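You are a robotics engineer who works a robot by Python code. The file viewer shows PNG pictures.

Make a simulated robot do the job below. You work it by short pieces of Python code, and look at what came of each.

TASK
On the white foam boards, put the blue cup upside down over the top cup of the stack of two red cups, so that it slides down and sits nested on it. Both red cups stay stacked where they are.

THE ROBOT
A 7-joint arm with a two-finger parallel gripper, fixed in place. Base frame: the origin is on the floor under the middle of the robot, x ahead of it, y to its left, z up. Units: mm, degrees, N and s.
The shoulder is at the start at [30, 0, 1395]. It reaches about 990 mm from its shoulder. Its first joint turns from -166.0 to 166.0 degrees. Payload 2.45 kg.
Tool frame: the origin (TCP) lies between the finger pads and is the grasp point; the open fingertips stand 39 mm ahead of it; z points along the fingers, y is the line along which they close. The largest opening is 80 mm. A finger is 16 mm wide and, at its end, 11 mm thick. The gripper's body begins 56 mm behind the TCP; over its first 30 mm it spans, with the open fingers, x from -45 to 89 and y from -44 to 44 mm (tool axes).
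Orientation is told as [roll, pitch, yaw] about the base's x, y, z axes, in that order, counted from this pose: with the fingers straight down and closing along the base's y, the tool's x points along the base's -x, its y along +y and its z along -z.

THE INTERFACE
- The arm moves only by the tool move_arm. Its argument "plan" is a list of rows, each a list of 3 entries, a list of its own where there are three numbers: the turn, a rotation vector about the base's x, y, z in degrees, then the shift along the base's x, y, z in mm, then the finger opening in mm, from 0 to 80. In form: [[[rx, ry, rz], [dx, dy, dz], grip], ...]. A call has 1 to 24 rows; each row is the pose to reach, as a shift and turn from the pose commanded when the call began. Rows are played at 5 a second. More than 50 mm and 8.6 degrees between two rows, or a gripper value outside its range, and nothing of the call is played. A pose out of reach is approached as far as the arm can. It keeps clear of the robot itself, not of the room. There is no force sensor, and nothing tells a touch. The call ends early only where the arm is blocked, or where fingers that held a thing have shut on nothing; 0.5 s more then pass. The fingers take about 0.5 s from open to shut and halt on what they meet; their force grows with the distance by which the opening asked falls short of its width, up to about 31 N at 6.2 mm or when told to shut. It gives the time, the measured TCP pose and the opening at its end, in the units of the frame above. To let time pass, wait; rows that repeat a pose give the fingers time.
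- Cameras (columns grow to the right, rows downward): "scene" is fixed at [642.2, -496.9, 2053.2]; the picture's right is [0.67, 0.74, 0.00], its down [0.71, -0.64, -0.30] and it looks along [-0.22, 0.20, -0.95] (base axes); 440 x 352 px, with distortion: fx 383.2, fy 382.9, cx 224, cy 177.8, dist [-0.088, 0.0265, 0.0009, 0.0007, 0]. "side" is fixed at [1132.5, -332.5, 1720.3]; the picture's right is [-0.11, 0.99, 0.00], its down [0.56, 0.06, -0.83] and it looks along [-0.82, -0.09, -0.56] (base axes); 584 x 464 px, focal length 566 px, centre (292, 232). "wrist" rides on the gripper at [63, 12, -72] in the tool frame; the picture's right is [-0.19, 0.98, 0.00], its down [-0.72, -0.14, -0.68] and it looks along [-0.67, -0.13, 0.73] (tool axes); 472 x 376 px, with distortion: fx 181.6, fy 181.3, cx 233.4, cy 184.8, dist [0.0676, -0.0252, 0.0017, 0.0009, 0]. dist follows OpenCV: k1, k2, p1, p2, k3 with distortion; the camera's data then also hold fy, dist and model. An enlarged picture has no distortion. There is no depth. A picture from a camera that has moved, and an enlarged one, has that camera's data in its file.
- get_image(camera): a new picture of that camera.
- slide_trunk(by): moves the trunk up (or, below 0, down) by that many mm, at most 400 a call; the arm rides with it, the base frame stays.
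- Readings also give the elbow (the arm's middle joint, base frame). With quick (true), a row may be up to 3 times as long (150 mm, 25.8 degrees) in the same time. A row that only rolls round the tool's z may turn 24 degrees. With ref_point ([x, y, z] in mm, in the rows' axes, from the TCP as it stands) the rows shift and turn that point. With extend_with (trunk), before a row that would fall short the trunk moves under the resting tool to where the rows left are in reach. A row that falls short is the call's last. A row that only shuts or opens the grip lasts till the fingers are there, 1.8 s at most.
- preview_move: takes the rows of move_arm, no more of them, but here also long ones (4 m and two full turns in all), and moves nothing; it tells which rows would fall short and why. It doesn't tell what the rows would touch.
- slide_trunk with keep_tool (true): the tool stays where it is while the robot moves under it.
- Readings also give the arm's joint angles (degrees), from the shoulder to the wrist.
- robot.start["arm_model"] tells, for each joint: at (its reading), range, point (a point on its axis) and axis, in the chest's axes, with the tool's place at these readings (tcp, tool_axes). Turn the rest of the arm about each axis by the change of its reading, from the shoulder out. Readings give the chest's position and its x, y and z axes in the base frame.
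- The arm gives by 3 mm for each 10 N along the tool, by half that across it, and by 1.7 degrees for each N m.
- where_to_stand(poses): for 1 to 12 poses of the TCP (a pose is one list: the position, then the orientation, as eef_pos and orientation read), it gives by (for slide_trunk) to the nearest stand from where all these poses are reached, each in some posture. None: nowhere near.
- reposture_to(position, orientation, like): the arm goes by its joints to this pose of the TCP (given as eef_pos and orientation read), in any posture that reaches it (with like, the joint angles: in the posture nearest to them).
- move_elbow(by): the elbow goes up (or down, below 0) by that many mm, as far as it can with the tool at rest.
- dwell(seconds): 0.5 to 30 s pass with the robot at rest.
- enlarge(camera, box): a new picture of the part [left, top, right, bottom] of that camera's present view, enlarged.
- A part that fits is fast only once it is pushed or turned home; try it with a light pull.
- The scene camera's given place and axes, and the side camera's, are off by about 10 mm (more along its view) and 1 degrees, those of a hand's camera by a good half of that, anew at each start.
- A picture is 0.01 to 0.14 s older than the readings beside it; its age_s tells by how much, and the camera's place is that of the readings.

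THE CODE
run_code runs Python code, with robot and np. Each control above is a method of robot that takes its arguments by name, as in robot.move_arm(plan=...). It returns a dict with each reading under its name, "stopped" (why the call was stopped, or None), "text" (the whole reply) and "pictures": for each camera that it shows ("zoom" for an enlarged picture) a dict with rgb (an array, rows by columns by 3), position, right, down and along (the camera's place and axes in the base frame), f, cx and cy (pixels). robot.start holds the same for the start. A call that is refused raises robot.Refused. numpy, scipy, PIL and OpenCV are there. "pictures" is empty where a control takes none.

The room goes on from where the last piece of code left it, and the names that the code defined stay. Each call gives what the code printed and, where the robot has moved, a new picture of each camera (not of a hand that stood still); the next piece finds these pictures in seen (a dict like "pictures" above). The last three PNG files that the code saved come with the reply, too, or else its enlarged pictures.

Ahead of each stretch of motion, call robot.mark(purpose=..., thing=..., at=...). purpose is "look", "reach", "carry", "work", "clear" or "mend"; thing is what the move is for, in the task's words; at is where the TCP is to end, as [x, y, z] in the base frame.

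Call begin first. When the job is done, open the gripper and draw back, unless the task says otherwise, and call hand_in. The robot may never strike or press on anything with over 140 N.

Request:
begin()

```text
The code runs in /workdir/runs/start0.
time_s: 0.0
eef_pos: [182.2, -351.9, 1455.5]
orientation: [0.1, 0.0, 0.0]
opening: 79.9
joint angles: [61.4, -0.7, -5.4, 118.8, -0.1, 61.9, -66.8]
elbow: [45.6, -29.0, 1800.8]
trunk travel left (down, up): [-424.0, 116.0]
chest position: [0.6, -0.5, 1394.8]
chest axes: [[1.0, 0.0002, -0.0002], [-0.0002, 1.0, 0.0001], [0.0002, -0.0001, 1.0]]
at 0 s; pictures: scene, wrist, side
```

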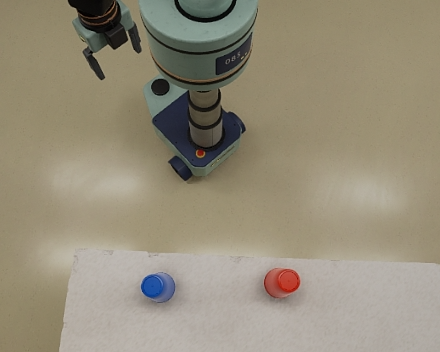

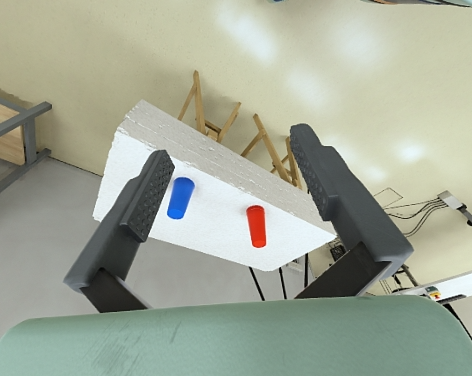

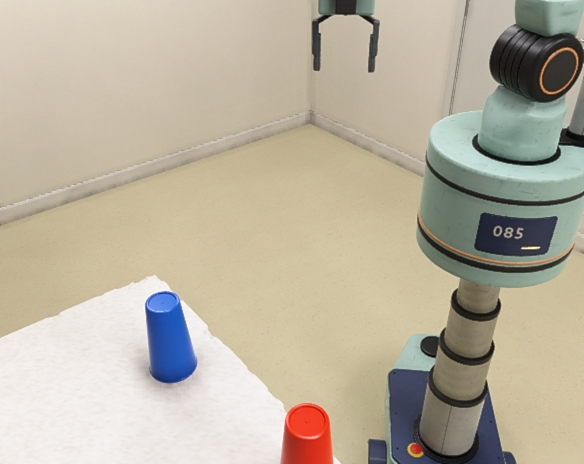

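```python
from PIL import Image
print(robot.start.keys())
print(robot.start["arm_model"])
for k,v in robot.start["pictures"].items():
    print(k,{a:b for a,b in v.items() if a!='rgb'})
Z={}
for name,cam,box in [('sb','scene',[128,258,188,318]),('sr','scene',[252,253,312,313]),('db','side',[112,277,232,397])]:
    r=robot.enlarge(camera=cam,box=box)
    Z[name]=r['pictures']['zoom']
    print({a:b for a,b in Z[name].items() if a!='rgb'}, Z[name]['rgb'].shape)
    Image.fromarray(Z[name]['rgb']).save(name+'.png')
```

```text
dict_keys(['stopped', 'text', 'time_s', 'eef_pos', 'orientation', 'opening', 'joint angles', 'elbow', 'trunk travel left (down, up)', 'chest position', 'chest axes', 'pictures', 'arm_model'])
{'at': [61.43, -0.71, -5.37, 118.8, -0.08, 61.9, -66.78], 'range': [[-164.0, 164.0], [-84.0, 118.0], [-147.0, 147.0], [2.0, 147.0], [-164.0, 164.0], [-115.0, 115.0], [-172.0, 172.0]], 'point': [[29.7, 0.1, -172.9], [29.7, 0.1, 0.3], [29.0, 1.4, 121.9], [42.8, -31.8, 406.3], [91.8, -146.1, 384.8], [180.4, -352.5, 264.9], [180.4, -352.5, 194.9]], 'axis': [[0.0002, -0.0001, -1.0], [0.8783, 0.4782, 0.0002], [-0.0061, 0.0109, 0.9999], [0.9192, 0.3938, 0.0013], [0.348, -0.8107, -0.4708], [0.9189, 0.3944, 0.0001], [0.0001, -0.0001, -1.0]], 'slides': [False, False, False, False, False, False, False], 'tcp': [180.4, -352.5, 61.3], 'tool_axes': [[-1.0, -0.0002, -0.0001], [-0.0002, 1.0, -0.0001], [0.0001, -0.0001, -1.0]]}
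scene {'position': array([ 642.2, -496.9, 2053.2]), 'right': array([0.6692, 0.7431, 0.    ]), 'down': array([ 0.7086, -0.6381, -0.3013]), 'along': array([-0.2239,  0.2016, -0.9535]), 'f': 383.2, 'cx': 224.0, 'cy': 177.8, 'fy': 382.9, 'dist': array([-0.088 ,  0.0265,  0.0009,  0.0007,  0.    ]), 'model': 'radial', 'age_s': 0.098}
wrist {'position': array([ 117.4, -339.8, 1526.5]), 'right': array([ 0.1924,  0.9813, -0.0013]), 'down': array([ 0.7185, -0.1399,  0.6814]), 'along': array([ 0.6684, -0.132 , -0.7319]), 'f': 181.6, 'cx': 233.4, 'cy': 184.8, 'fy': 181.3, 'dist': array([ 0.0676, -0.0252,  0.0017,  0.0009,  0.    ]), 'model': 'radial', 'age_s': 0.095}
side {'position': array([1132.5, -332.5, 1720.3]), 'right': array([-0.113 ,  0.9936,  0.    ]), 'down': array([ 0.5559,  0.0632, -0.8288]), 'along': array([-0.8235, -0.0937, -0.5595]), 'f': 565.7, 'cx': 292.0, 'cy': 232.0, 'age_s': 0.101}
{'position': array([ 642.2, -496.9, 2053.2]), 'right': array([0.6692, 0.7431, 0.    ]), 'down': array([ 0.7086, -0.6381, -0.3013]), 'along': array([-0.2239,  0.2016, -0.9535]), 'f': 2168.8, 'cx': 598.7, 'cy': -456.4, 'age_s': 0.098} (351, 440, 3)
{'position': array([ 642.2, -496.9, 2053.2]), 'right': array([0.6692, 0.7431, 0.    ]), 'down': array([ 0.7086, -0.6381, -0.3013]), 'along': array([-0.2239,  0.2016, -0.9535]), 'f': 2177.8, 'cx': -113.3, 'cy': -429.2, 'age_s': 0.098} (351, 440, 3)
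{'position': array([1132.5, -332.5, 1720.3]), 'right': array([-0.113 ,  0.9936,  0.    ]), 'down': array([ 0.5559,  0.0632, -0.8288]), 'along': array([-0.8235, -0.0937, -0.5595]), 'f': 2187.5, 'cx': 756.0, 'cy': -174.0, 'age_s': 0.101} (464, 584, 3)
at 0 s; pictures: sb.png, sr.png, db.png
```

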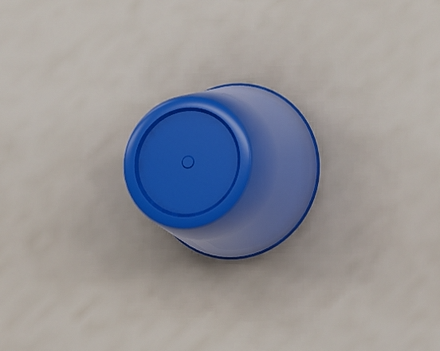

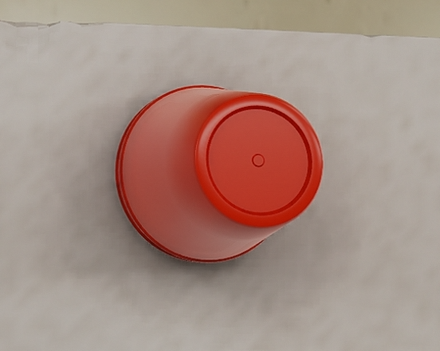

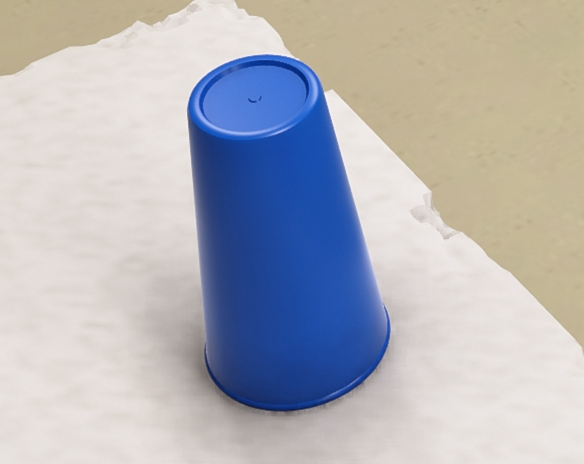

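```python
for name,cam,box in [('dr','side',[260,384,360,464]),('wb','wrist',[145,165,221,231]),('wr','wrist',[218,193,294,259])]:
    r=robot.enlarge(camera=cam,box=box)
    Z[name]=r['pictures']['zoom']
    print({a:b for a,b in Z[name].items() if a!='rgb'}, Z[name]['rgb'].shape)
    Image.fromarray(Z[name]['rgb']).save(name+'.png')
```

```text
{'position': array([1132.5, -332.5, 1720.3]), 'right': array([-0.113 ,  0.9936,  0.    ]), 'down': array([ 0.5559,  0.0632, -0.8288]), 'along': array([-0.8235, -0.0937, -0.5595]), 'f': 3281.2, 'cx': 187.6, 'cy': -881.6, 'age_s': 0.101} (464, 584, 3)
{'position': array([ 117.4, -339.8, 1526.5]), 'right': array([ 0.1924,  0.9813, -0.0013]), 'down': array([ 0.7185, -0.1399,  0.6814]), 'along': array([ 0.6684, -0.132 , -0.7319]), 'f': 1037.1, 'cx': 520.4, 'cy': 113.4, 'age_s': 0.095} (376, 472, 3)
{'position': array([ 117.4, -339.8, 1526.5]), 'right': array([ 0.1924,  0.9813, -0.0013]), 'down': array([ 0.7185, -0.1399,  0.6814]), 'along': array([ 0.6684, -0.132 , -0.7319]), 'f': 1047.7, 'cx': 107.0, 'cy': -47.1, 'age_s': 0.095} (376, 472, 3)
at 0 s; pictures: dr.png, wb.png, wr.png
```

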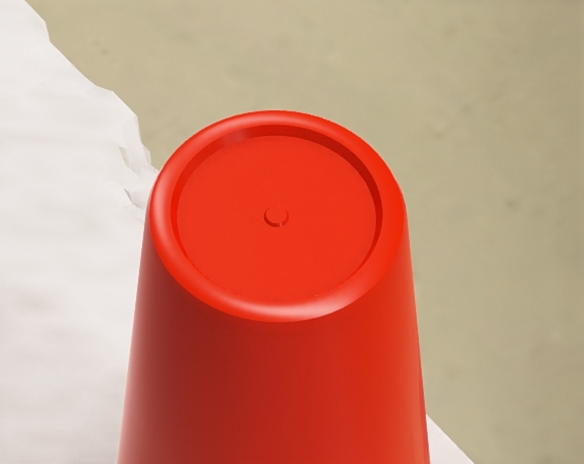

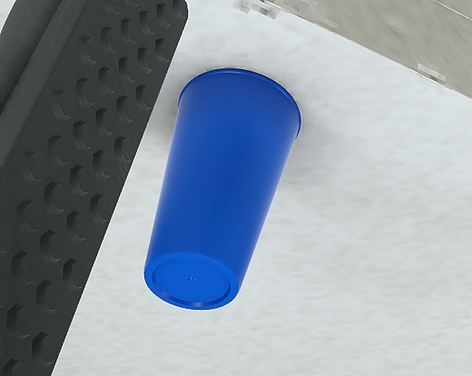

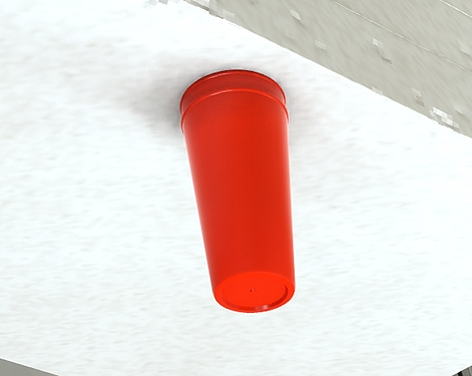

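```python
def ray(c,u,v):
    d=np.array(c['along'])+np.array(c['right'])*(u-c['cx'])/c['f']+np.array(c['down'])*(v-c['cy'])/c.get('fy',c['f'])
    return np.array(c['position']),d/np.linalg.norm(d)
def tri(rs):
    A=np.zeros((3,3));b=np.zeros(3)
    for p,d in rs:
        M=np.eye(3)-np.outer(d,d);A+=M;b+=M@p
    x=np.linalg.solve(A,b)
    return x,[np.round((np.eye(3)-np.outer(d,d))@(p-x),1) for p,d in rs]
def proj(c,X):
    d=np.array(X)-c['position']
    return np.stack([c['cx']+c['f']*(d@c['right'])/(d@c['along']),c['cy']+c['f']*(d@c['down'])/(d@c['along'])],-1)
rb=[ray(Z['sb'],188,162),ray(Z['db'],255,98),ray(Z['wb'],192,279)]
rr=[ray(Z['sr'],258,160),ray(Z['dr'],276,215),ray(Z['wr'],251,290)]
for rs in (rb,rr):
    print(tri(rs))
    for i,j in((0,1),(0,2),(1,2)):print(i,j,tri([rs[i],rs[j]]))
# bottom centres
rb0=[ray(Z['sb'],233,171),ray(Z['db'],297,336),ray(Z['wb'],240,112)]
print(tri(rb0))
rr0=[ray(Z['sr'],202,175),ray(Z['wr'],233,105)]
print(tri(rr0))
```

```text
(array([ 521.27222293, -598.2272565 , 1172.28936379]), [array([-4.9, -1.2,  0.8]), array([ 3. ,  4.1, -5.2]), array([ 1.9, -2.9,  4.4])])
0 1 (array([ 513.69157823, -600.07855435, 1157.18092236]), [array([ 0.4, -1.2,  0.1]), array([-0.4,  1.2, -0.1])])
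0 2 (array([ 517.74454673, -598.08593241, 1181.23734401]), [array([-0.2, -0.4,  0.1]), array([ 0.2,  0.4, -0.1])])
1 2 (array([ 525.91359531, -597.85938569, 1171.94837515]), [array([ 0.6,  4.6, -2.8]), array([-0.6, -4.6,  2.8])])
(array([ 717.63104204, -365.25737694, 1188.3287762 ]), [array([-6.9, -1.5, -0.8]), array([ 4.6,  3.4, -3.7]), array([ 2.4, -2. ,  4.4])])
0 1 (array([ 711.84347543, -363.3827752 , 1170.78947711]), [array([ 0.2, -0.8, -0.1]), array([-0.2,  0.8,  0.1])])
0 2 (array([ 709.97522429, -367.5302005 , 1198.14965026]), [array([-0.1, -0.8, -0.1]), array([0.1, 0.8, 0.1])])
1 2 (array([ 725.69480641, -364.53031156, 1189.45495804]), [array([ 0. ,  2.9, -0.2]), array([-0. , -2.9,  0.2])])
(array([ 519.95910445, -599.18252481, 1040.35038745]), [array([-5.9, -3. ,  1.1]), array([ 3. ,  5.2, -4.7]), array([ 2.9, -2.2,  3.6])])
(array([ 709.52583843, -367.4897176 , 1054.87650999]), [array([-0.3, -2.2, -0.3]), array([0.3, 2.2, 0.3])])
at 0 s; pictures: none, as the robot has not moved
```

```python
for name,cam,box in [('dg','side',[290,0,400,88]),('sg','scene',[55,0,165,88]),('wg','wrist',[40,60,440,376])]:
    r=robot.enlarge(camera=cam,box=box)
    Z[name]=r['pictures']['zoom']
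    print({a:b for a,b in Z[name].items() if a!='rgb'}, Z[name]['rgb'].shape)
    Image.fromarray(Z[name]['rgb']).resize((Z[name]['rgb'].shape[1]*2,Z[name]['rgb'].shape[0]*2),Image.LANCZOS).save(name+'.png')
T0=np.array(robot.start['eef_pos'])
for n in('dg','sg','wg'):
    print(n,[np.round(2*proj(Z[n],T0+np.array([0,s*40,-39])),1) for s in(-1,1)],[np.round(2*proj(Z[n],T0+np.array([0,s*40,0])),1) for s in(-1,1)])
for p in (0,-10,-20,-30):
    print(p,robot.where_to_stand(poses=[[520,-598,1175,0,p,-40],[520,-598,1350,0,p,-40],[717,-365,1350,0,p,-40],[717,-365,1205,0,p,-40]])['text'])
```

```text
{'position': array([1132.5, -332.5, 1720.3]), 'right': array([-0.113 ,  0.9936,  0.    ]), 'down': array([ 0.5559,  0.0632, -0.8288]), 'along': array([-0.8235, -0.0937, -0.5595]), 'f': 2982.9, 'cx': 12.5, 'cy': 1223.3, 'age_s': 0.101} (464, 584, 3)
{'position': array([ 642.2, -496.9, 2053.2]), 'right': array([0.6692, 0.7431, 0.    ]), 'down': array([ 0.7086, -0.6381, -0.3013]), 'along': array([-0.2239,  0.2016, -0.9535]), 'f': 1428.7, 'cx': 657.6, 'cy': 688.3, 'age_s': 0.098} (351, 440, 3)
{'position': array([ 117.4, -339.8, 1526.5]), 'right': array([ 0.1924,  0.9813, -0.0013]), 'down': array([ 0.7185, -0.1399,  0.6814]), 'along': array([ 0.6684, -0.132 , -0.7319]), 'f': 221.0, 'cx': 228.2, 'cy': 149.7, 'age_s': 0.095} (376, 472, 3)
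dg [array([326.1, 701.7]), array([827.4, 719.6])] [array([333.2, 455.1]), array([846.2, 471.5])]
sg [array([417.2, 590.7]), array([663.9, 412.5])] [array([369.1, 500.2]), array([629.8, 314.8])]
wg [array([326.1, 228. ]), array([603.5, 180.6])] [array([289.5, 323.1]), array([649.1, 271.8])]
0 by: None
-10 by: None
-20 by: 0.0
-30 by: 0.0
at 0 s; pictures: scene, wrist, side, dg.png, sg.png, wg.png
```

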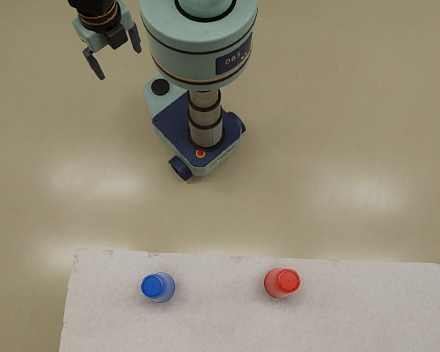

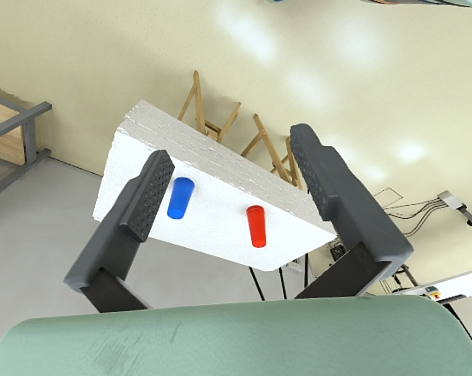

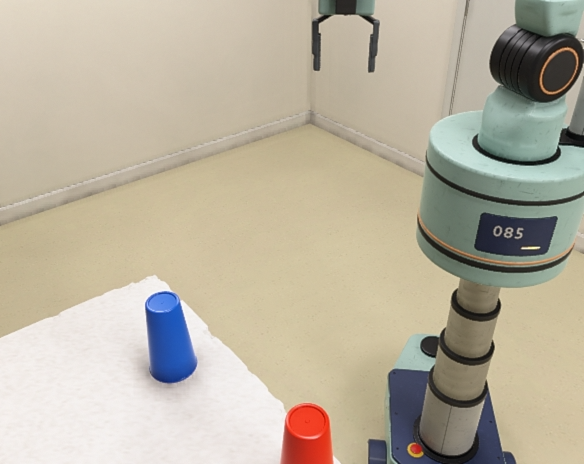

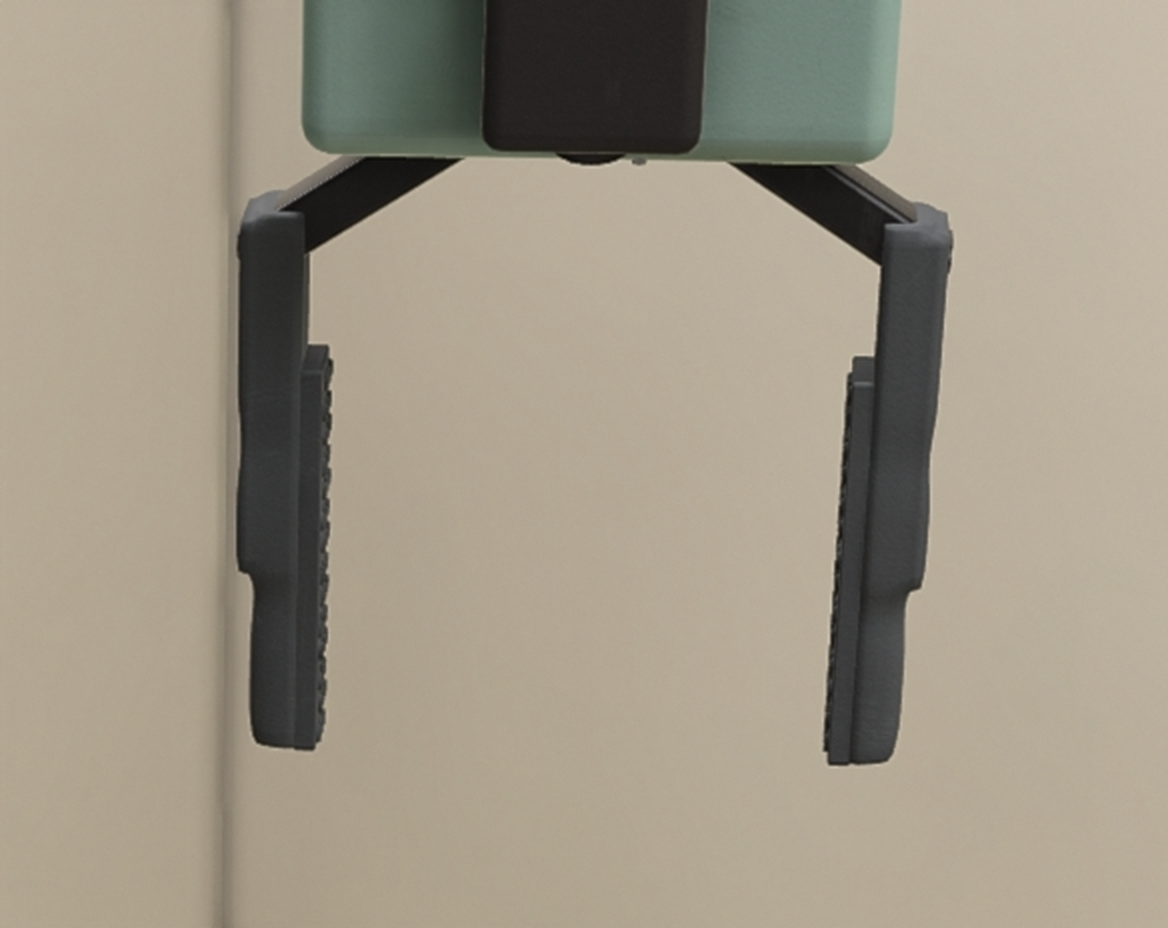

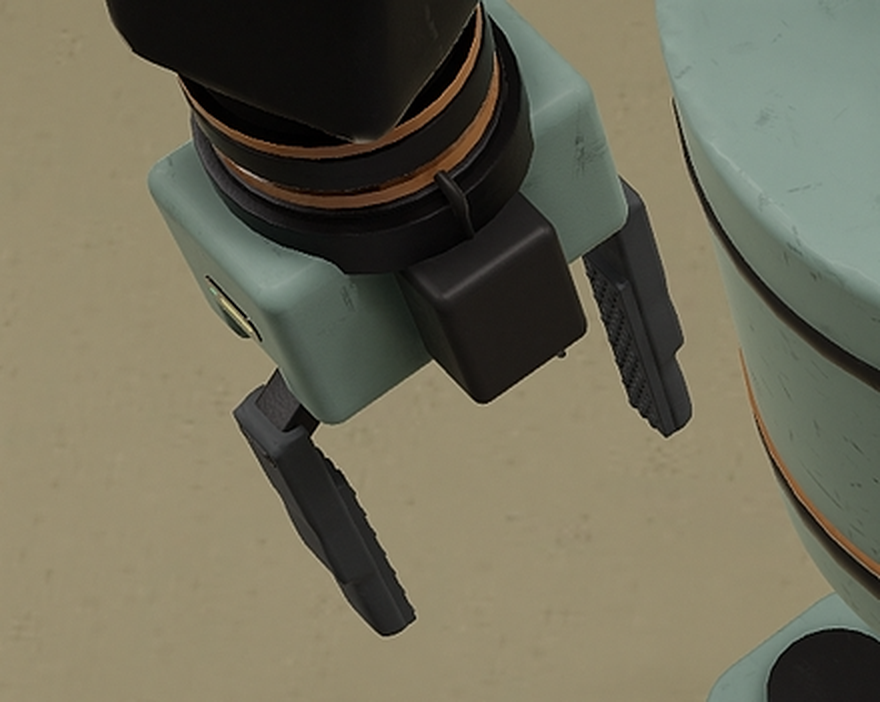

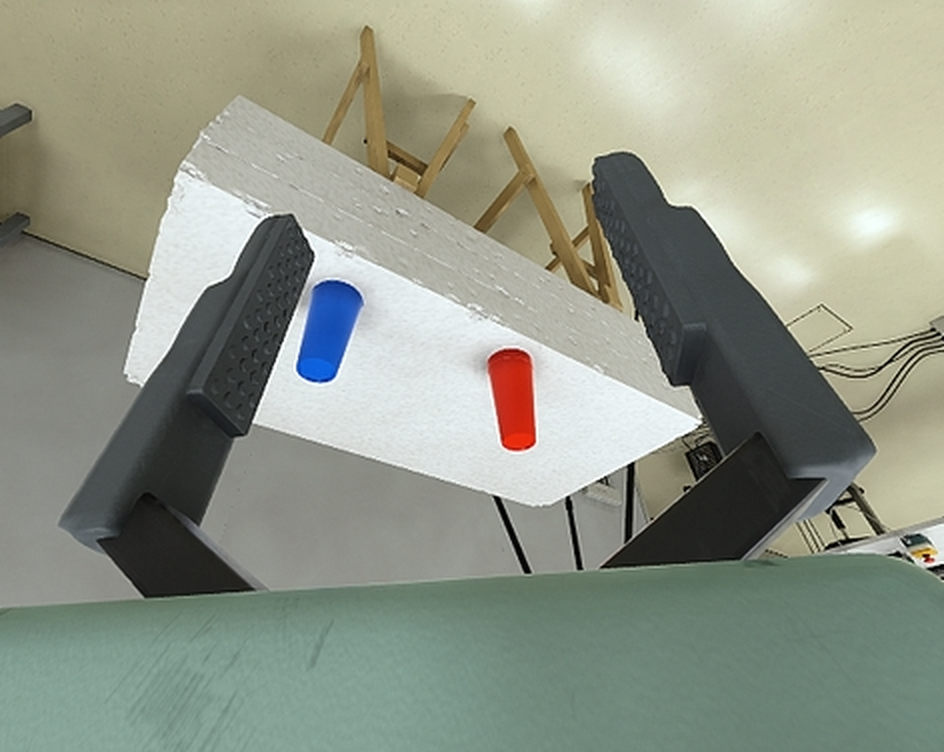

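```python
from scipy.spatial.transform import Rotation as Rot
R0=np.diag([-1.,1,-1])
def Rof(o): return Rot.from_euler('xyz',o,degrees=True).as_matrix()@R0
ORI=[0,-25,-40]
Rg=Rof(ORI); zt=Rg[:,2]
blue=np.array([520,-598,1175.]); red=np.array([717,-365,1190.])
grasp=blue+[0,0,-35]-40*zt
pre=grasp-85*zt
print(grasp,pre)
def ease(n):
    t=np.arange(1,n+1)/n
    return 0.5-0.5*np.cos(np.pi*t)
def bez(P,s):
    P=[np.array(p,float) for p in P]
    tt=np.linspace(0,1,400)
    from math import comb
    n=len(P)-1
    C=sum(comb(n,i)*((1-tt)**(n-i)*tt**i)[:,None]*P[i] for i in range(n+1))
    L=np.r_[0,np.cumsum(np.linalg.norm(np.diff(C,axis=0),axis=1))]
    return np.stack([np.interp(s*L[-1],L,C[:,k]) for k in range(3)],1)
s=ease(15)
pts=bez([T0,pre-110*zt,pre],s)
rv=Rot.from_matrix(Rg@Rof(robot.start['orientation']).T).as_rotvec(degrees=True)
plan=[[list(map(float,rv*si)),list(map(float,p-T0)),80] for si,p in zip(s,pts)]
print(np.round(pts),np.linalg.norm(np.diff(pts,axis=0),axis=1).max())
ext=plan+[[list(map(float,rv)),list(map(float,p-T0)),80] for p in (grasp,grasp+[0,0,180],grasp+(red-blue)*[1,1,0]+[0,0,180],grasp+(red-blue)*[1,1,0]+[0,0,30])]
print(robot.preview_move(plan=ext)['text'])
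```

```text
[ 507.05022516 -587.13384871 1176.25231148] [ 479.53195363 -564.04327722 1253.28847338]
[[ 186. -354. 1454.]
 [ 197. -362. 1450.]
 [ 214. -374. 1443.]
 [ 237. -390. 1433.]
 [ 265. -409. 1421.]
 [ 296. -431. 1406.]
 [ 328. -454. 1389.]
 [ 361. -478. 1370.]
 [ 393. -500. 1350.]
 [ 421. -520. 1329.]
 [ 444. -537. 1307.]
 [ 461. -550. 1287.]
 [ 472. -558. 1269.]
 [ 478. -563. 1257.]
 [ 480. -564. 1253.]] 44.485986788694724
every row is in reach
at 0 s; pictures: scene, wrist, side
```

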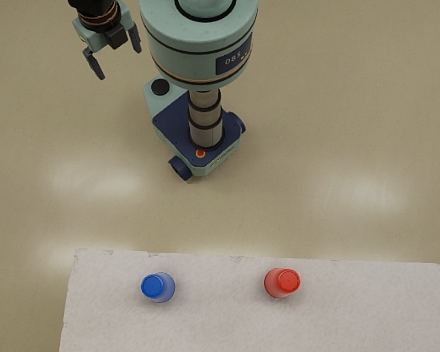

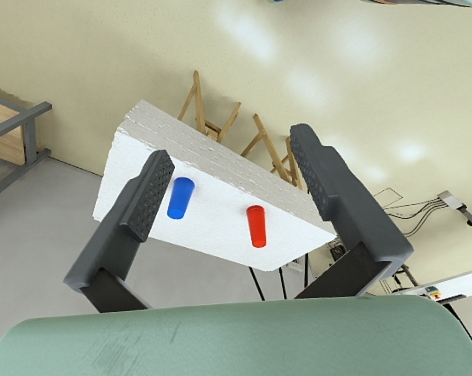

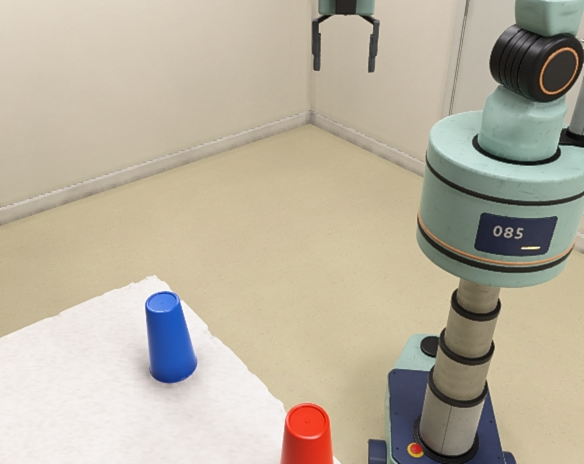

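```python
robot.mark(purpose="reach",thing="blue cup",at=[float(v) for v in np.round(grasp,1)])
r1=robot.move_arm(plan=plan)
print(r1['text'])
cmd=pre.copy()
T1=np.array(r1['eef_pos']);R1=Rof(r1['orientation'])
def zoom(name,cam,box,scale=2):
    r=robot.enlarge(camera=cam,box=[int(b) for b in box])
    Z[name]=r['pictures']['zoom']
    im=Z[name]['rgb']
    Image.fromarray(im).resize((im.shape[1]*scale,im.shape[0]*scale),Image.LANCZOS).save(name+'.png')
    return Z[name]
```

```text
time_s: 4.3
eef_pos: [477.2, -564.1, 1253.8]
orientation: [-0.3, -25.0, -39.9]
opening: 79.9
joint angles: [50.1, 46.7, -4.8, 82.8, 18.9, 27.4, -27.7]
elbow: [235.0, -249.8, 1646.7]
joints allow a turn about the tool's z of: [230.0, -200.0]
trunk travel left (down, up): [-424.0, 116.0]
chest position: [0.6, -0.7, 1394.7]
chest axes: [[1.0, 0.0002, -0.0002], [-0.0002, 1.0, 0.0002], [0.0002, -0.0002, 1.0]]
at 4 s; pictures: scene, wrist, side
```

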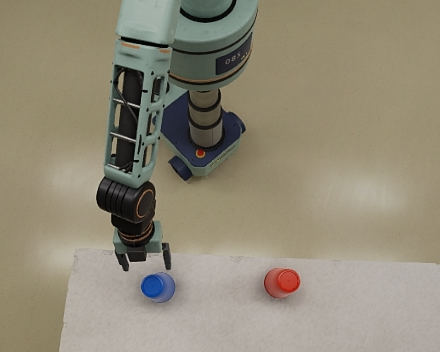

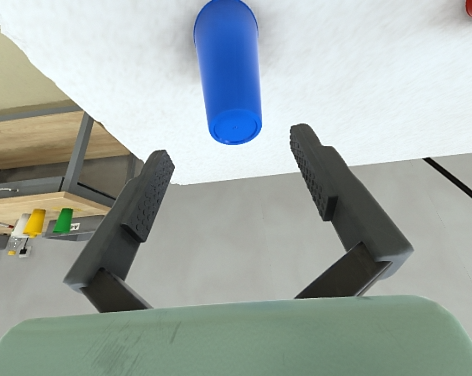

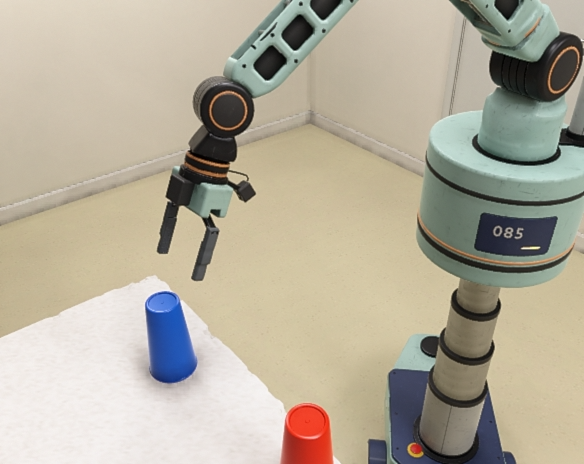

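```python
zoom('dg1','side',[135,215,235,295]);zoom('sg1','scene',[105,232,185,296]);zoom('wb1','wrist',[130,0,340,168])
for n in('dg1','sg1','wb1'):
    print(n,[np.round(2*proj(Z[n],T1+R1@np.array([x,s*40,39])),1) for s in(-1,1) for x in (-8,8)],2*proj(Z[n],blue))
```

```text
dg1 [array([275.4, 404.6]), array([376.9, 401.8]), array([632.9, 685. ]), array([735.1, 677.9])] [294.73786323 941.84126104]
sg1 [array([284.5, 432.7]), array([295.2, 360.6]), array([689.3, 418.5]), array([694.6, 346.7])] [534.30996344 593.60026306]
wb1 [array([237.4, 719.6]), array([197.2, 634. ]), array([741. , 635.3]), array([744.2, 534. ])] [491.92374648 564.74791027]
at 4 s; pictures: dg1.png, sg1.png, wb1.png
```

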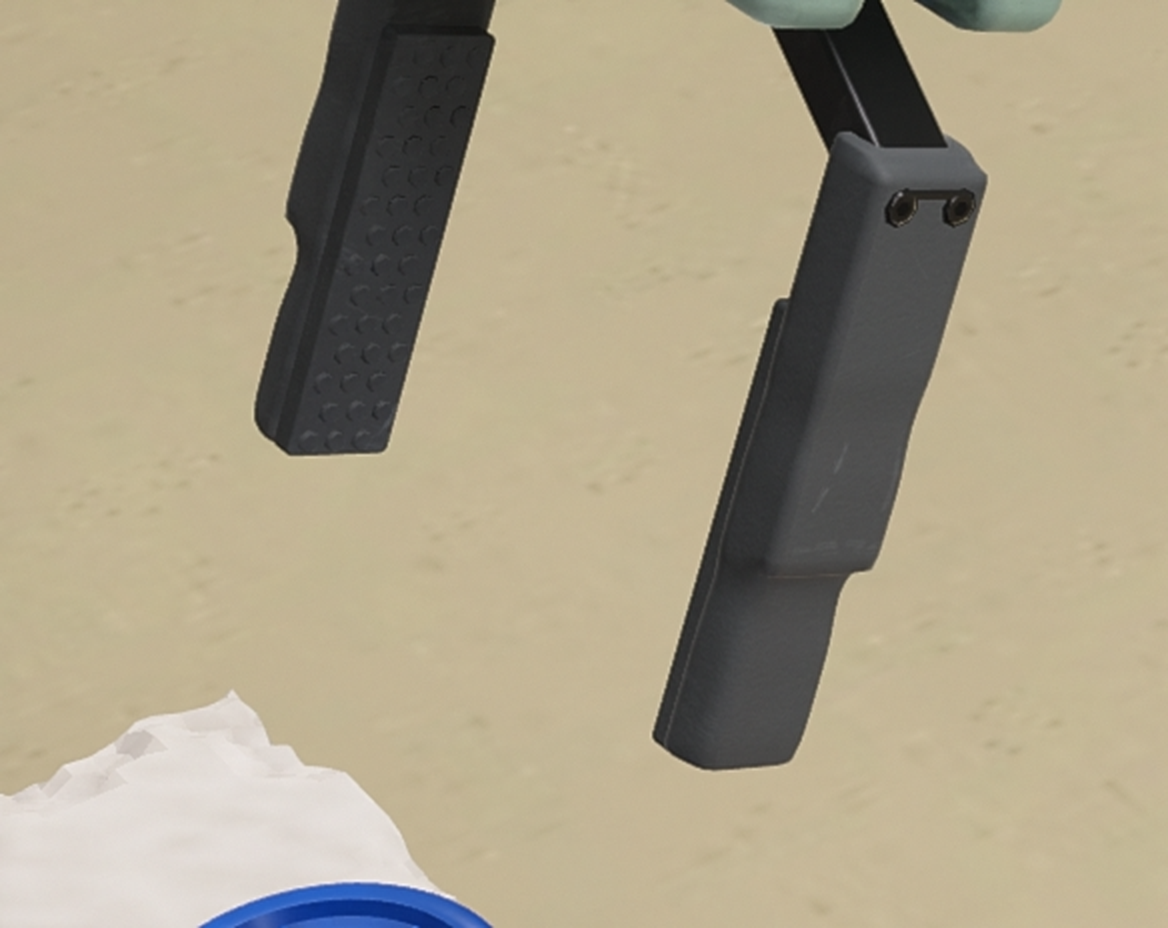

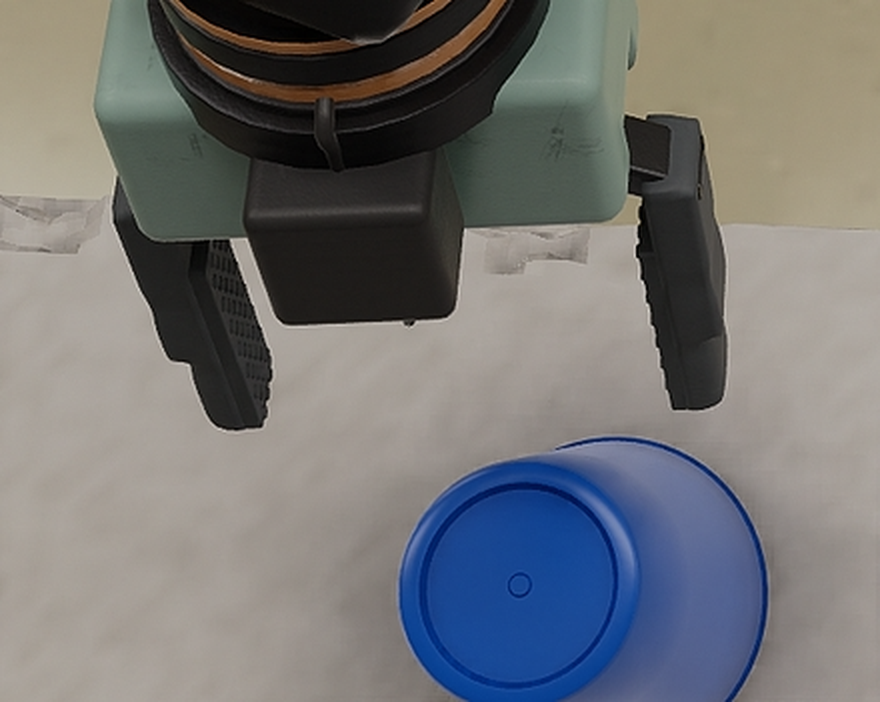

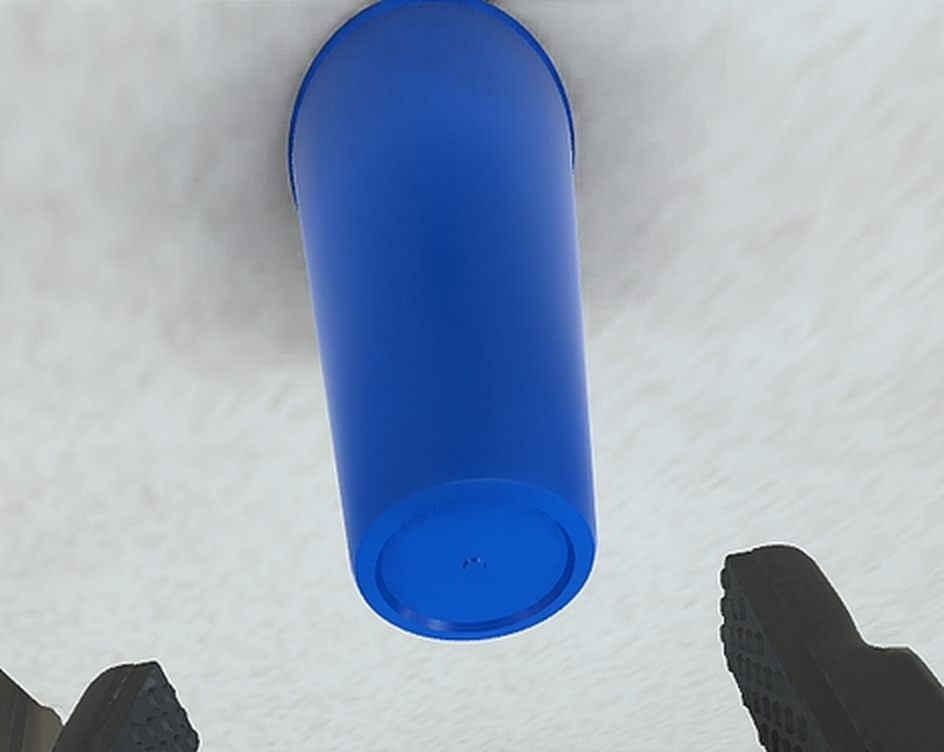

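```python
from scipy.optimize import least_squares
Rs0=Rof(robot.start['orientation'])
POSE={n:(T0,Rs0) for n in('sb','sr','db','dr','wb','wr','dg','sg','wg')}
POSE.update({n:(T1,R1) for n in('dg1','sg1','wb1')})
CI={'s':0,'d':1,'w':2}
def cam(n,p):
    c=dict(Z[n]);i=CI[n[0]];t=p[6*i:6*i+3];w=p[6*i+3:6*i+6]
    if i==2:
        R=POSE[n][1];t=R@t;w=R@w
    Q=Rot.from_rotvec(w,degrees=True).as_matrix()
    c['position']=c['position']+t
    for k in('right','down','along'):c[k]=Q@c[k]
    return c
# (picture, sx, sy, tip?, u, v) in 2x px
FO=[('dg',-1,-1,1,316,750),('dg',-1,1,1,829,765),('dg',-1,-1,0,324,372),('dg',-1,1,0,853,383),
('sg',-1,-1,1,414,621),('sg',-1,1,1,667,437),
('dg1',-1,-1,1,289,455),('dg1',1,-1,1,386,451),('dg1',-1,-1,0,397,35),('dg1',1,-1,0,494,36),('dg1',-1,1,1,653,738),('dg1',-1,1,0,777,301),
('sg1',-1,-1,1,262,427),('sg1',-1,1,1,673,408),
('wb1',1,-1,1,155,661),('wb1',1,1,1,728,555),
('wg',1,-1,0,200,392),('wg',-1,-1,0,247,433),('wg',1,1,0,684,326),('wg',-1,1,0,673,384)]
MO=[('sb',0,188,162),('db',0,255,98),('wb',0,192,279),('wb1',0,237,282),('sr',1,258,160),('dr',1,276,215),('wr',1,251,290)]
def res(p,show=False):
    out=[]
    hw,hy,zt_,zb=p[18:22]
    for n,sx,sy,tip,u,v in FO:
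        c=cam(n,p);T,R=POSE[n];X=T+R@np.array([sx*hw,sy*hy,zt_ if tip else zb])
        e=(proj(c,X)-np.array([u,v])/2)*((X-c['position'])@c['along'])/c['f']
        out+=list(e/0.6)
        if show:print(n,np.round(e,1))
    for n,k,u,v in MO:
        c=cam(n,p);X=p[22+3*k:25+3*k];dd=((X-c['position'])@c['along'])
        e=(proj(c,X)-np.array([u,v]))*dd/c['f']
        out+=list(e/(0.4 if n[0]!='w' else 0.4+dd*0.002))
        if show:print(n,k,np.round(e,1))
    for i,(a,b) in enumerate(((8,.7),(8,.7),(4,.5))):
        out+=list(p[6*i:6*i+3]/a)+list(p[6*i+3:6*i+6]/b)
    out+=[(hw-7.7)/.5,(hy-40.7)/.5,(zt_-39)/.5,(zb+20)/3]
    return np.array(out)
p0=np.r_[np.zeros(18),8,40.7,39,-20,blue,red]
sol=least_squares(res,p0);P=sol.x
res(P,True)
sd=np.sqrt(np.diag(np.linalg.inv(sol.jac.T@sol.jac)))
print(np.round(P[:18].reshape(3,6),2),np.round(P[18:],1),np.round(sd[18:],1),sol.cost)
```

```text
dg [-0.2  0.1]
dg [ 0.4 -0.3]
dg [-0.5  0.3]
dg [0.4 0.1]
sg [ 0.3 -0.2]
sg [-0.4  0. ]
dg1 [-0.  -0.3]
dg1 [-0.3 -0.2]
dg1 [0.2 0.2]
dg1 [-0.   0.3]
dg1 [0.1 0. ]
dg1 [0.1 0. ]
sg1 [-0.1 -0.2]
sg1 [0.1 0.3]
wb1 [ 0.2 -0.9]
wb1 [-0.1 -0.7]
wg [ 0.8 -0.1]
wg [-0.   0.3]
wg [-0.2  0.7]
wg [-0.4  0.7]
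sb 0 [ 0.1 -0. ]
db 0 [-0.1 -0. ]
wb 0 [-0.8  1. ]
wb1 0 [-0.2 -0.4]
sr 1 [-0.1  0.1]
dr 1 [ 0.1 -0. ]
wr 1 [ 0.6 -0.1]
[[ 1.6  -1.56  6.85  0.24 -0.23 -0.33]
 [-1.75  4.27  3.17 -0.59  0.07  0.06]
 [-1.55  4.23  3.83 -0.11  0.41  0.18]] [   7.5   41.    38.9  -19.9  520.  -597.2 1171.8  717.4 -363.6 1185.4] [0.2 0.2 0.5 0.6 0.5 0.4 0.8 1.  0.8 1.5] 10.531943049941876
at 4 s; pictures: none, as the robot has not moved
```

```python
import cv2
def mask(n,col):
    im=Z[n]['rgb'].astype(int)
    if col=='b': m=(im[...,2]-im[...,0]>(35 if n[0]!='s' else 14))
    else: m=(im[...,0]-im[...,1]>(55 if n[0]!='s' else 30))
    m=m.astype(np.uint8)
    cs,_=cv2.findContours(m,cv2.RETR_EXTERNAL,cv2.CHAIN_APPROX_NONE)
    c=max(cs,key=cv2.contourArea)[:,0,:].astype(float)
    h,w=m.shape
    k=(c[:,0]>1)&(c[:,1]>1)&(c[:,0]<w-2)&(c[:,1]<h-2)
    return c[k]+0.5
th=np.linspace(0,2*np.pi,120,endpoint=False)
def cup_pts(top,ax,sh):
    rt,rb,rl,H=sh
    ax=ax/np.linalg.norm(ax);e1=np.cross([0,1,0],ax);e1/=np.linalg.norm(e1);e2=np.cross(ax,e1)
    ring=np.cos(th)[:,None]*e1+np.sin(th)[:,None]*e2
    return np.vstack([top-ax*h+r*ring for h,r in((0,rt-2),(0.6,rt-.6),(2,rt),(H-2,rb),(H-1.8,rl),(H-.3,rl))])
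def sdist(c,pts3,q):
    uv=proj(c,pts3)
    from scipy.spatial import ConvexHull
    eq=ConvexHull(uv).equations
    return (q@eq[:,:2].T+eq[:,2]).max(1)+0.5
C={n:mask(n,'b')[::4] for n in('sb','db','wb','wb1')}
def rs(x):
    o=[]
    for n,q in C.items():
        c=cam(n,P);o+=list(sdist(c,cup_pts(x[:3],np.array([0,0,1.]),x[3:]),q)*((x[:3]-c['position'])@c['along'])/c['f']*(0.3 if n=='wb' else 1))
    return np.array(o)
so=least_squares(rs,[520,-597,1174,25,38,40,133],loss='soft_l1',f_scale=.4,diff_step=1e-5)
print(np.round(so.x,1),np.std(so.fun))
SH=so.x[3:].copy();blue=so.x[:3].copy()
```

```text
[ 519.9 -597.  1174.1   25.4   37.5   35.1  137.6] 0.5454589142029916
at 4 s; pictures: none, as the robot has not moved
```

```python
grasp=blue+[0,0,-35]-42*zt
d=grasp-T1
print(grasp,d)
s=ease(6)
plan=[[[0,0,0],list(map(float,d*si)),80] for si in s]+[[[0,0,0],list(map(float,d)),53.5]]
robot.mark(purpose="reach",thing="blue cup",at=[float(v) for v in np.round(grasp,1)])
r2=robot.move_arm(plan=plan)
print(r2['text'])
T2=np.array(r2['eef_pos']);R2=Rof(r2['orientation'])
zoom('dg2','side',[95,265,255,393]);zoom('sg2','scene',[115,250,195,314]);zoom('wb2','wrist',[80,20,400,276])
POSE.update({n:(T2,R2) for n in('dg2','sg2','wb2')})
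```

```text
[ 506.30919479 -585.61371028 1177.2004975 ] [ 29.10919479 -21.51371028 -76.5995025 ]
time_s: 7.8
eef_pos: [508.1, -586.5, 1178.5]
orientation: [-0.2, -24.7, -39.8]
opening: 67.7
joint angles: [49.7, 57.7, -4.3, 73.4, 19.1, 25.7, -26.9]
elbow: [261.8, -280.1, 1579.4]
joints allow a turn about the tool's z of: [230.0, -200.0]
trunk travel left (down, up): [-424.0, 116.0]
chest position: [0.8, -0.7, 1394.7]
chest axes: [[1.0, -0.0001, -0.0003], [0.0001, 1.0, 0.0002], [0.0003, -0.0002, 1.0]]
at 8 s; pictures: scene, wrist, side, dg2.png, sg2.png, wb2.png
```

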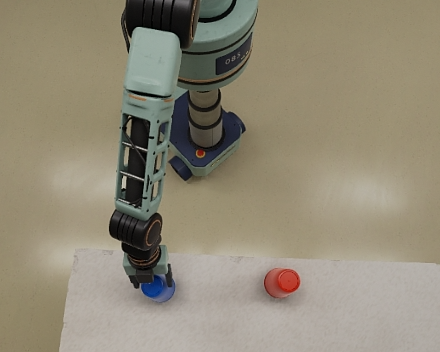

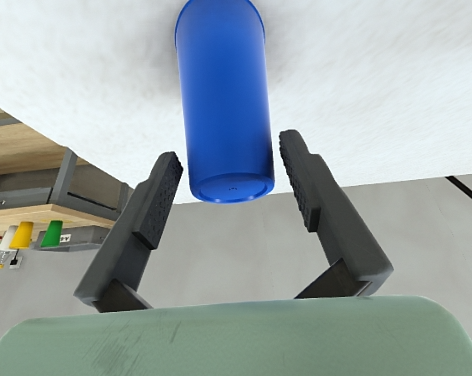

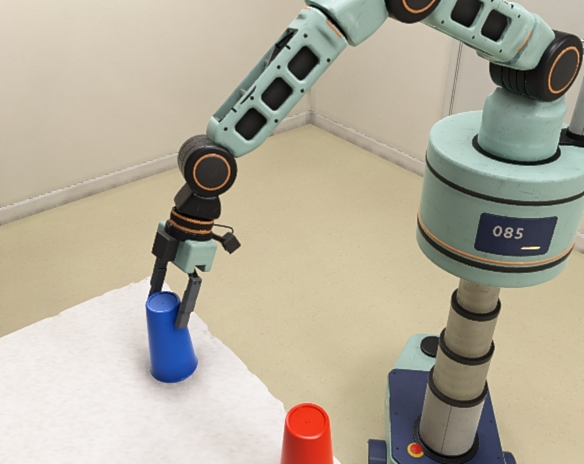

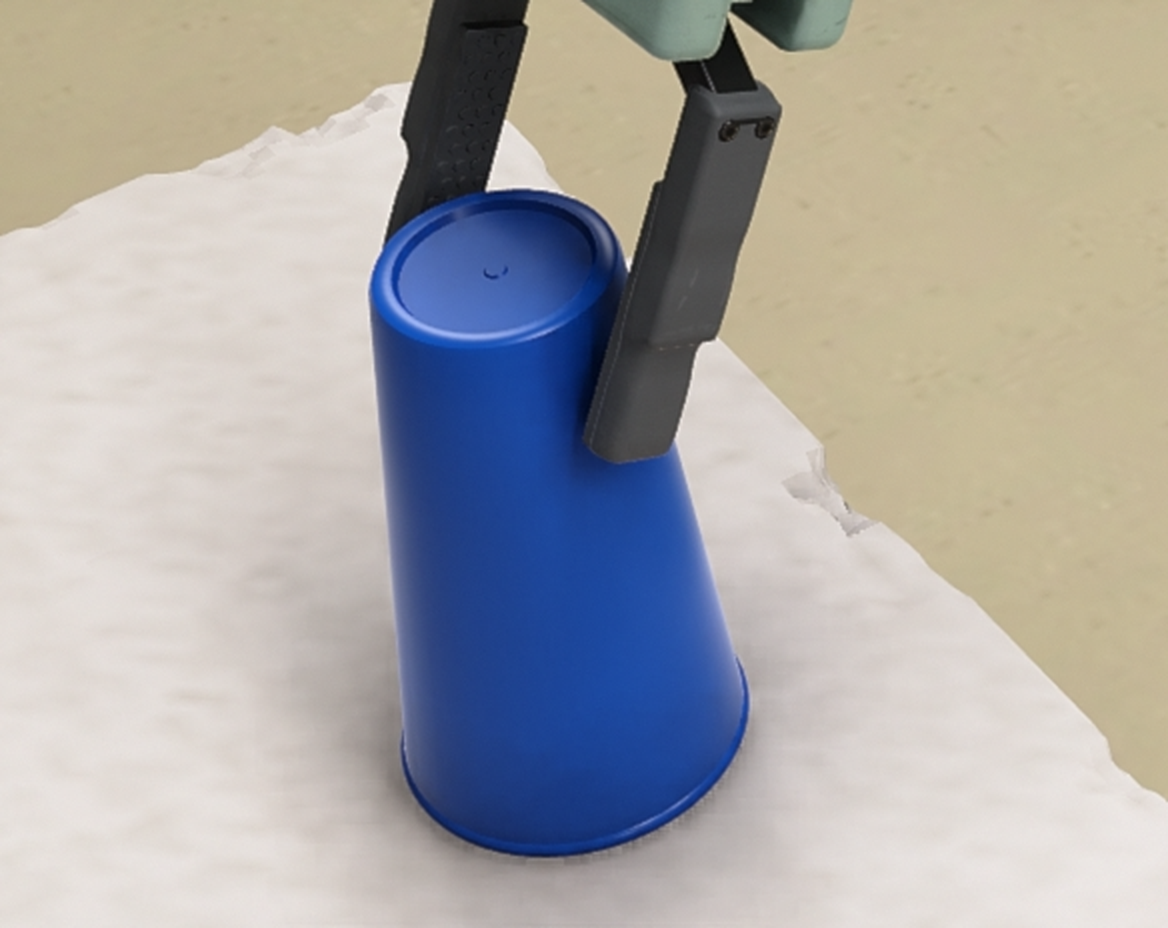

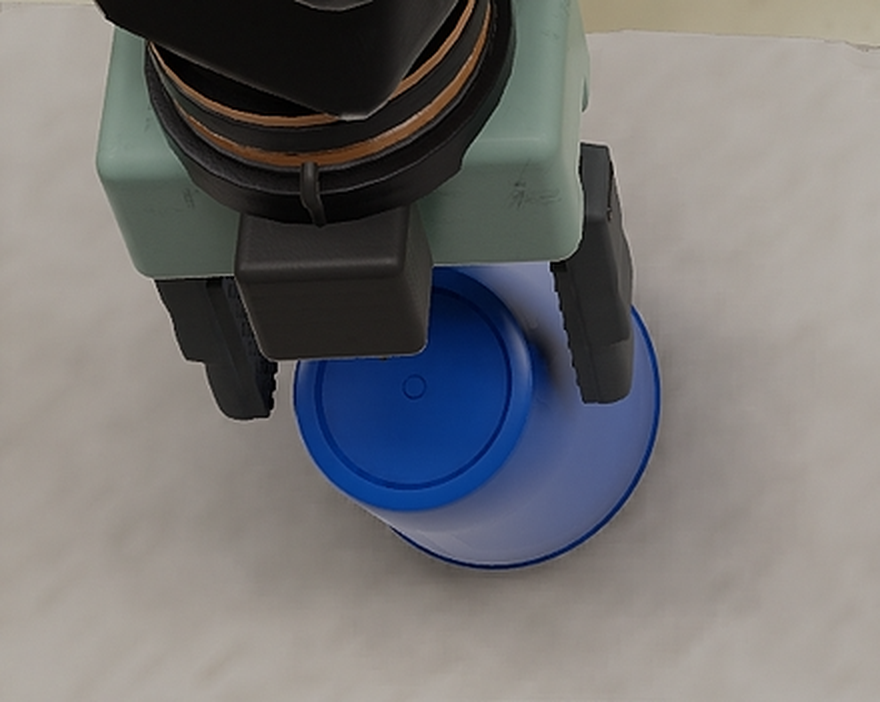

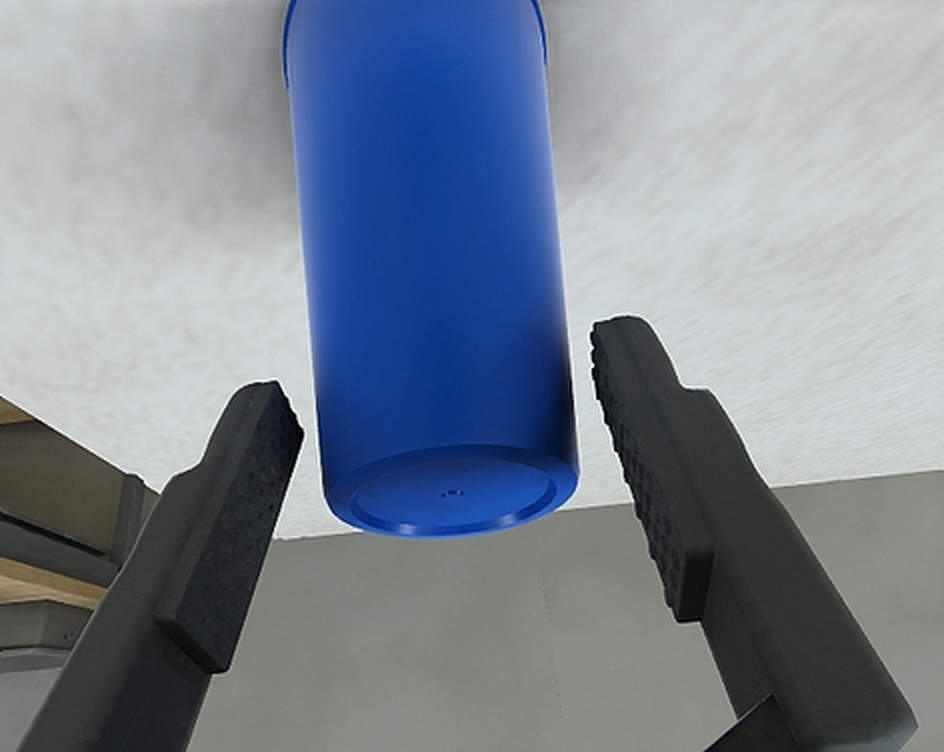

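```python
g=robot.get_image(camera='wrist');print(g['text'])
zoom('wb3','wrist',[80,20,400,276]);zoom('dg3','side',[95,265,255,393])
POSE.update({n:(T2,R2) for n in('dg3','wb3')})
X,e=tri([ray(cam('dg2',P),584/2,439/2),ray(cam('sg2',P),583/2,402/2)])
print(R2.T@(X-T2),e)
print('cup top in tool',R2.T@(blue-T2))
```

```text
taken
[-5.22411987 32.01585562 34.55919522] [array([-0.1,  0.2, -0. ]), array([ 0.1, -0.2,  0. ])]
cup top in tool [-12.53675578  -0.49044879  10.57199166]
at 8 s; pictures: wb3.png, dg3.png
```

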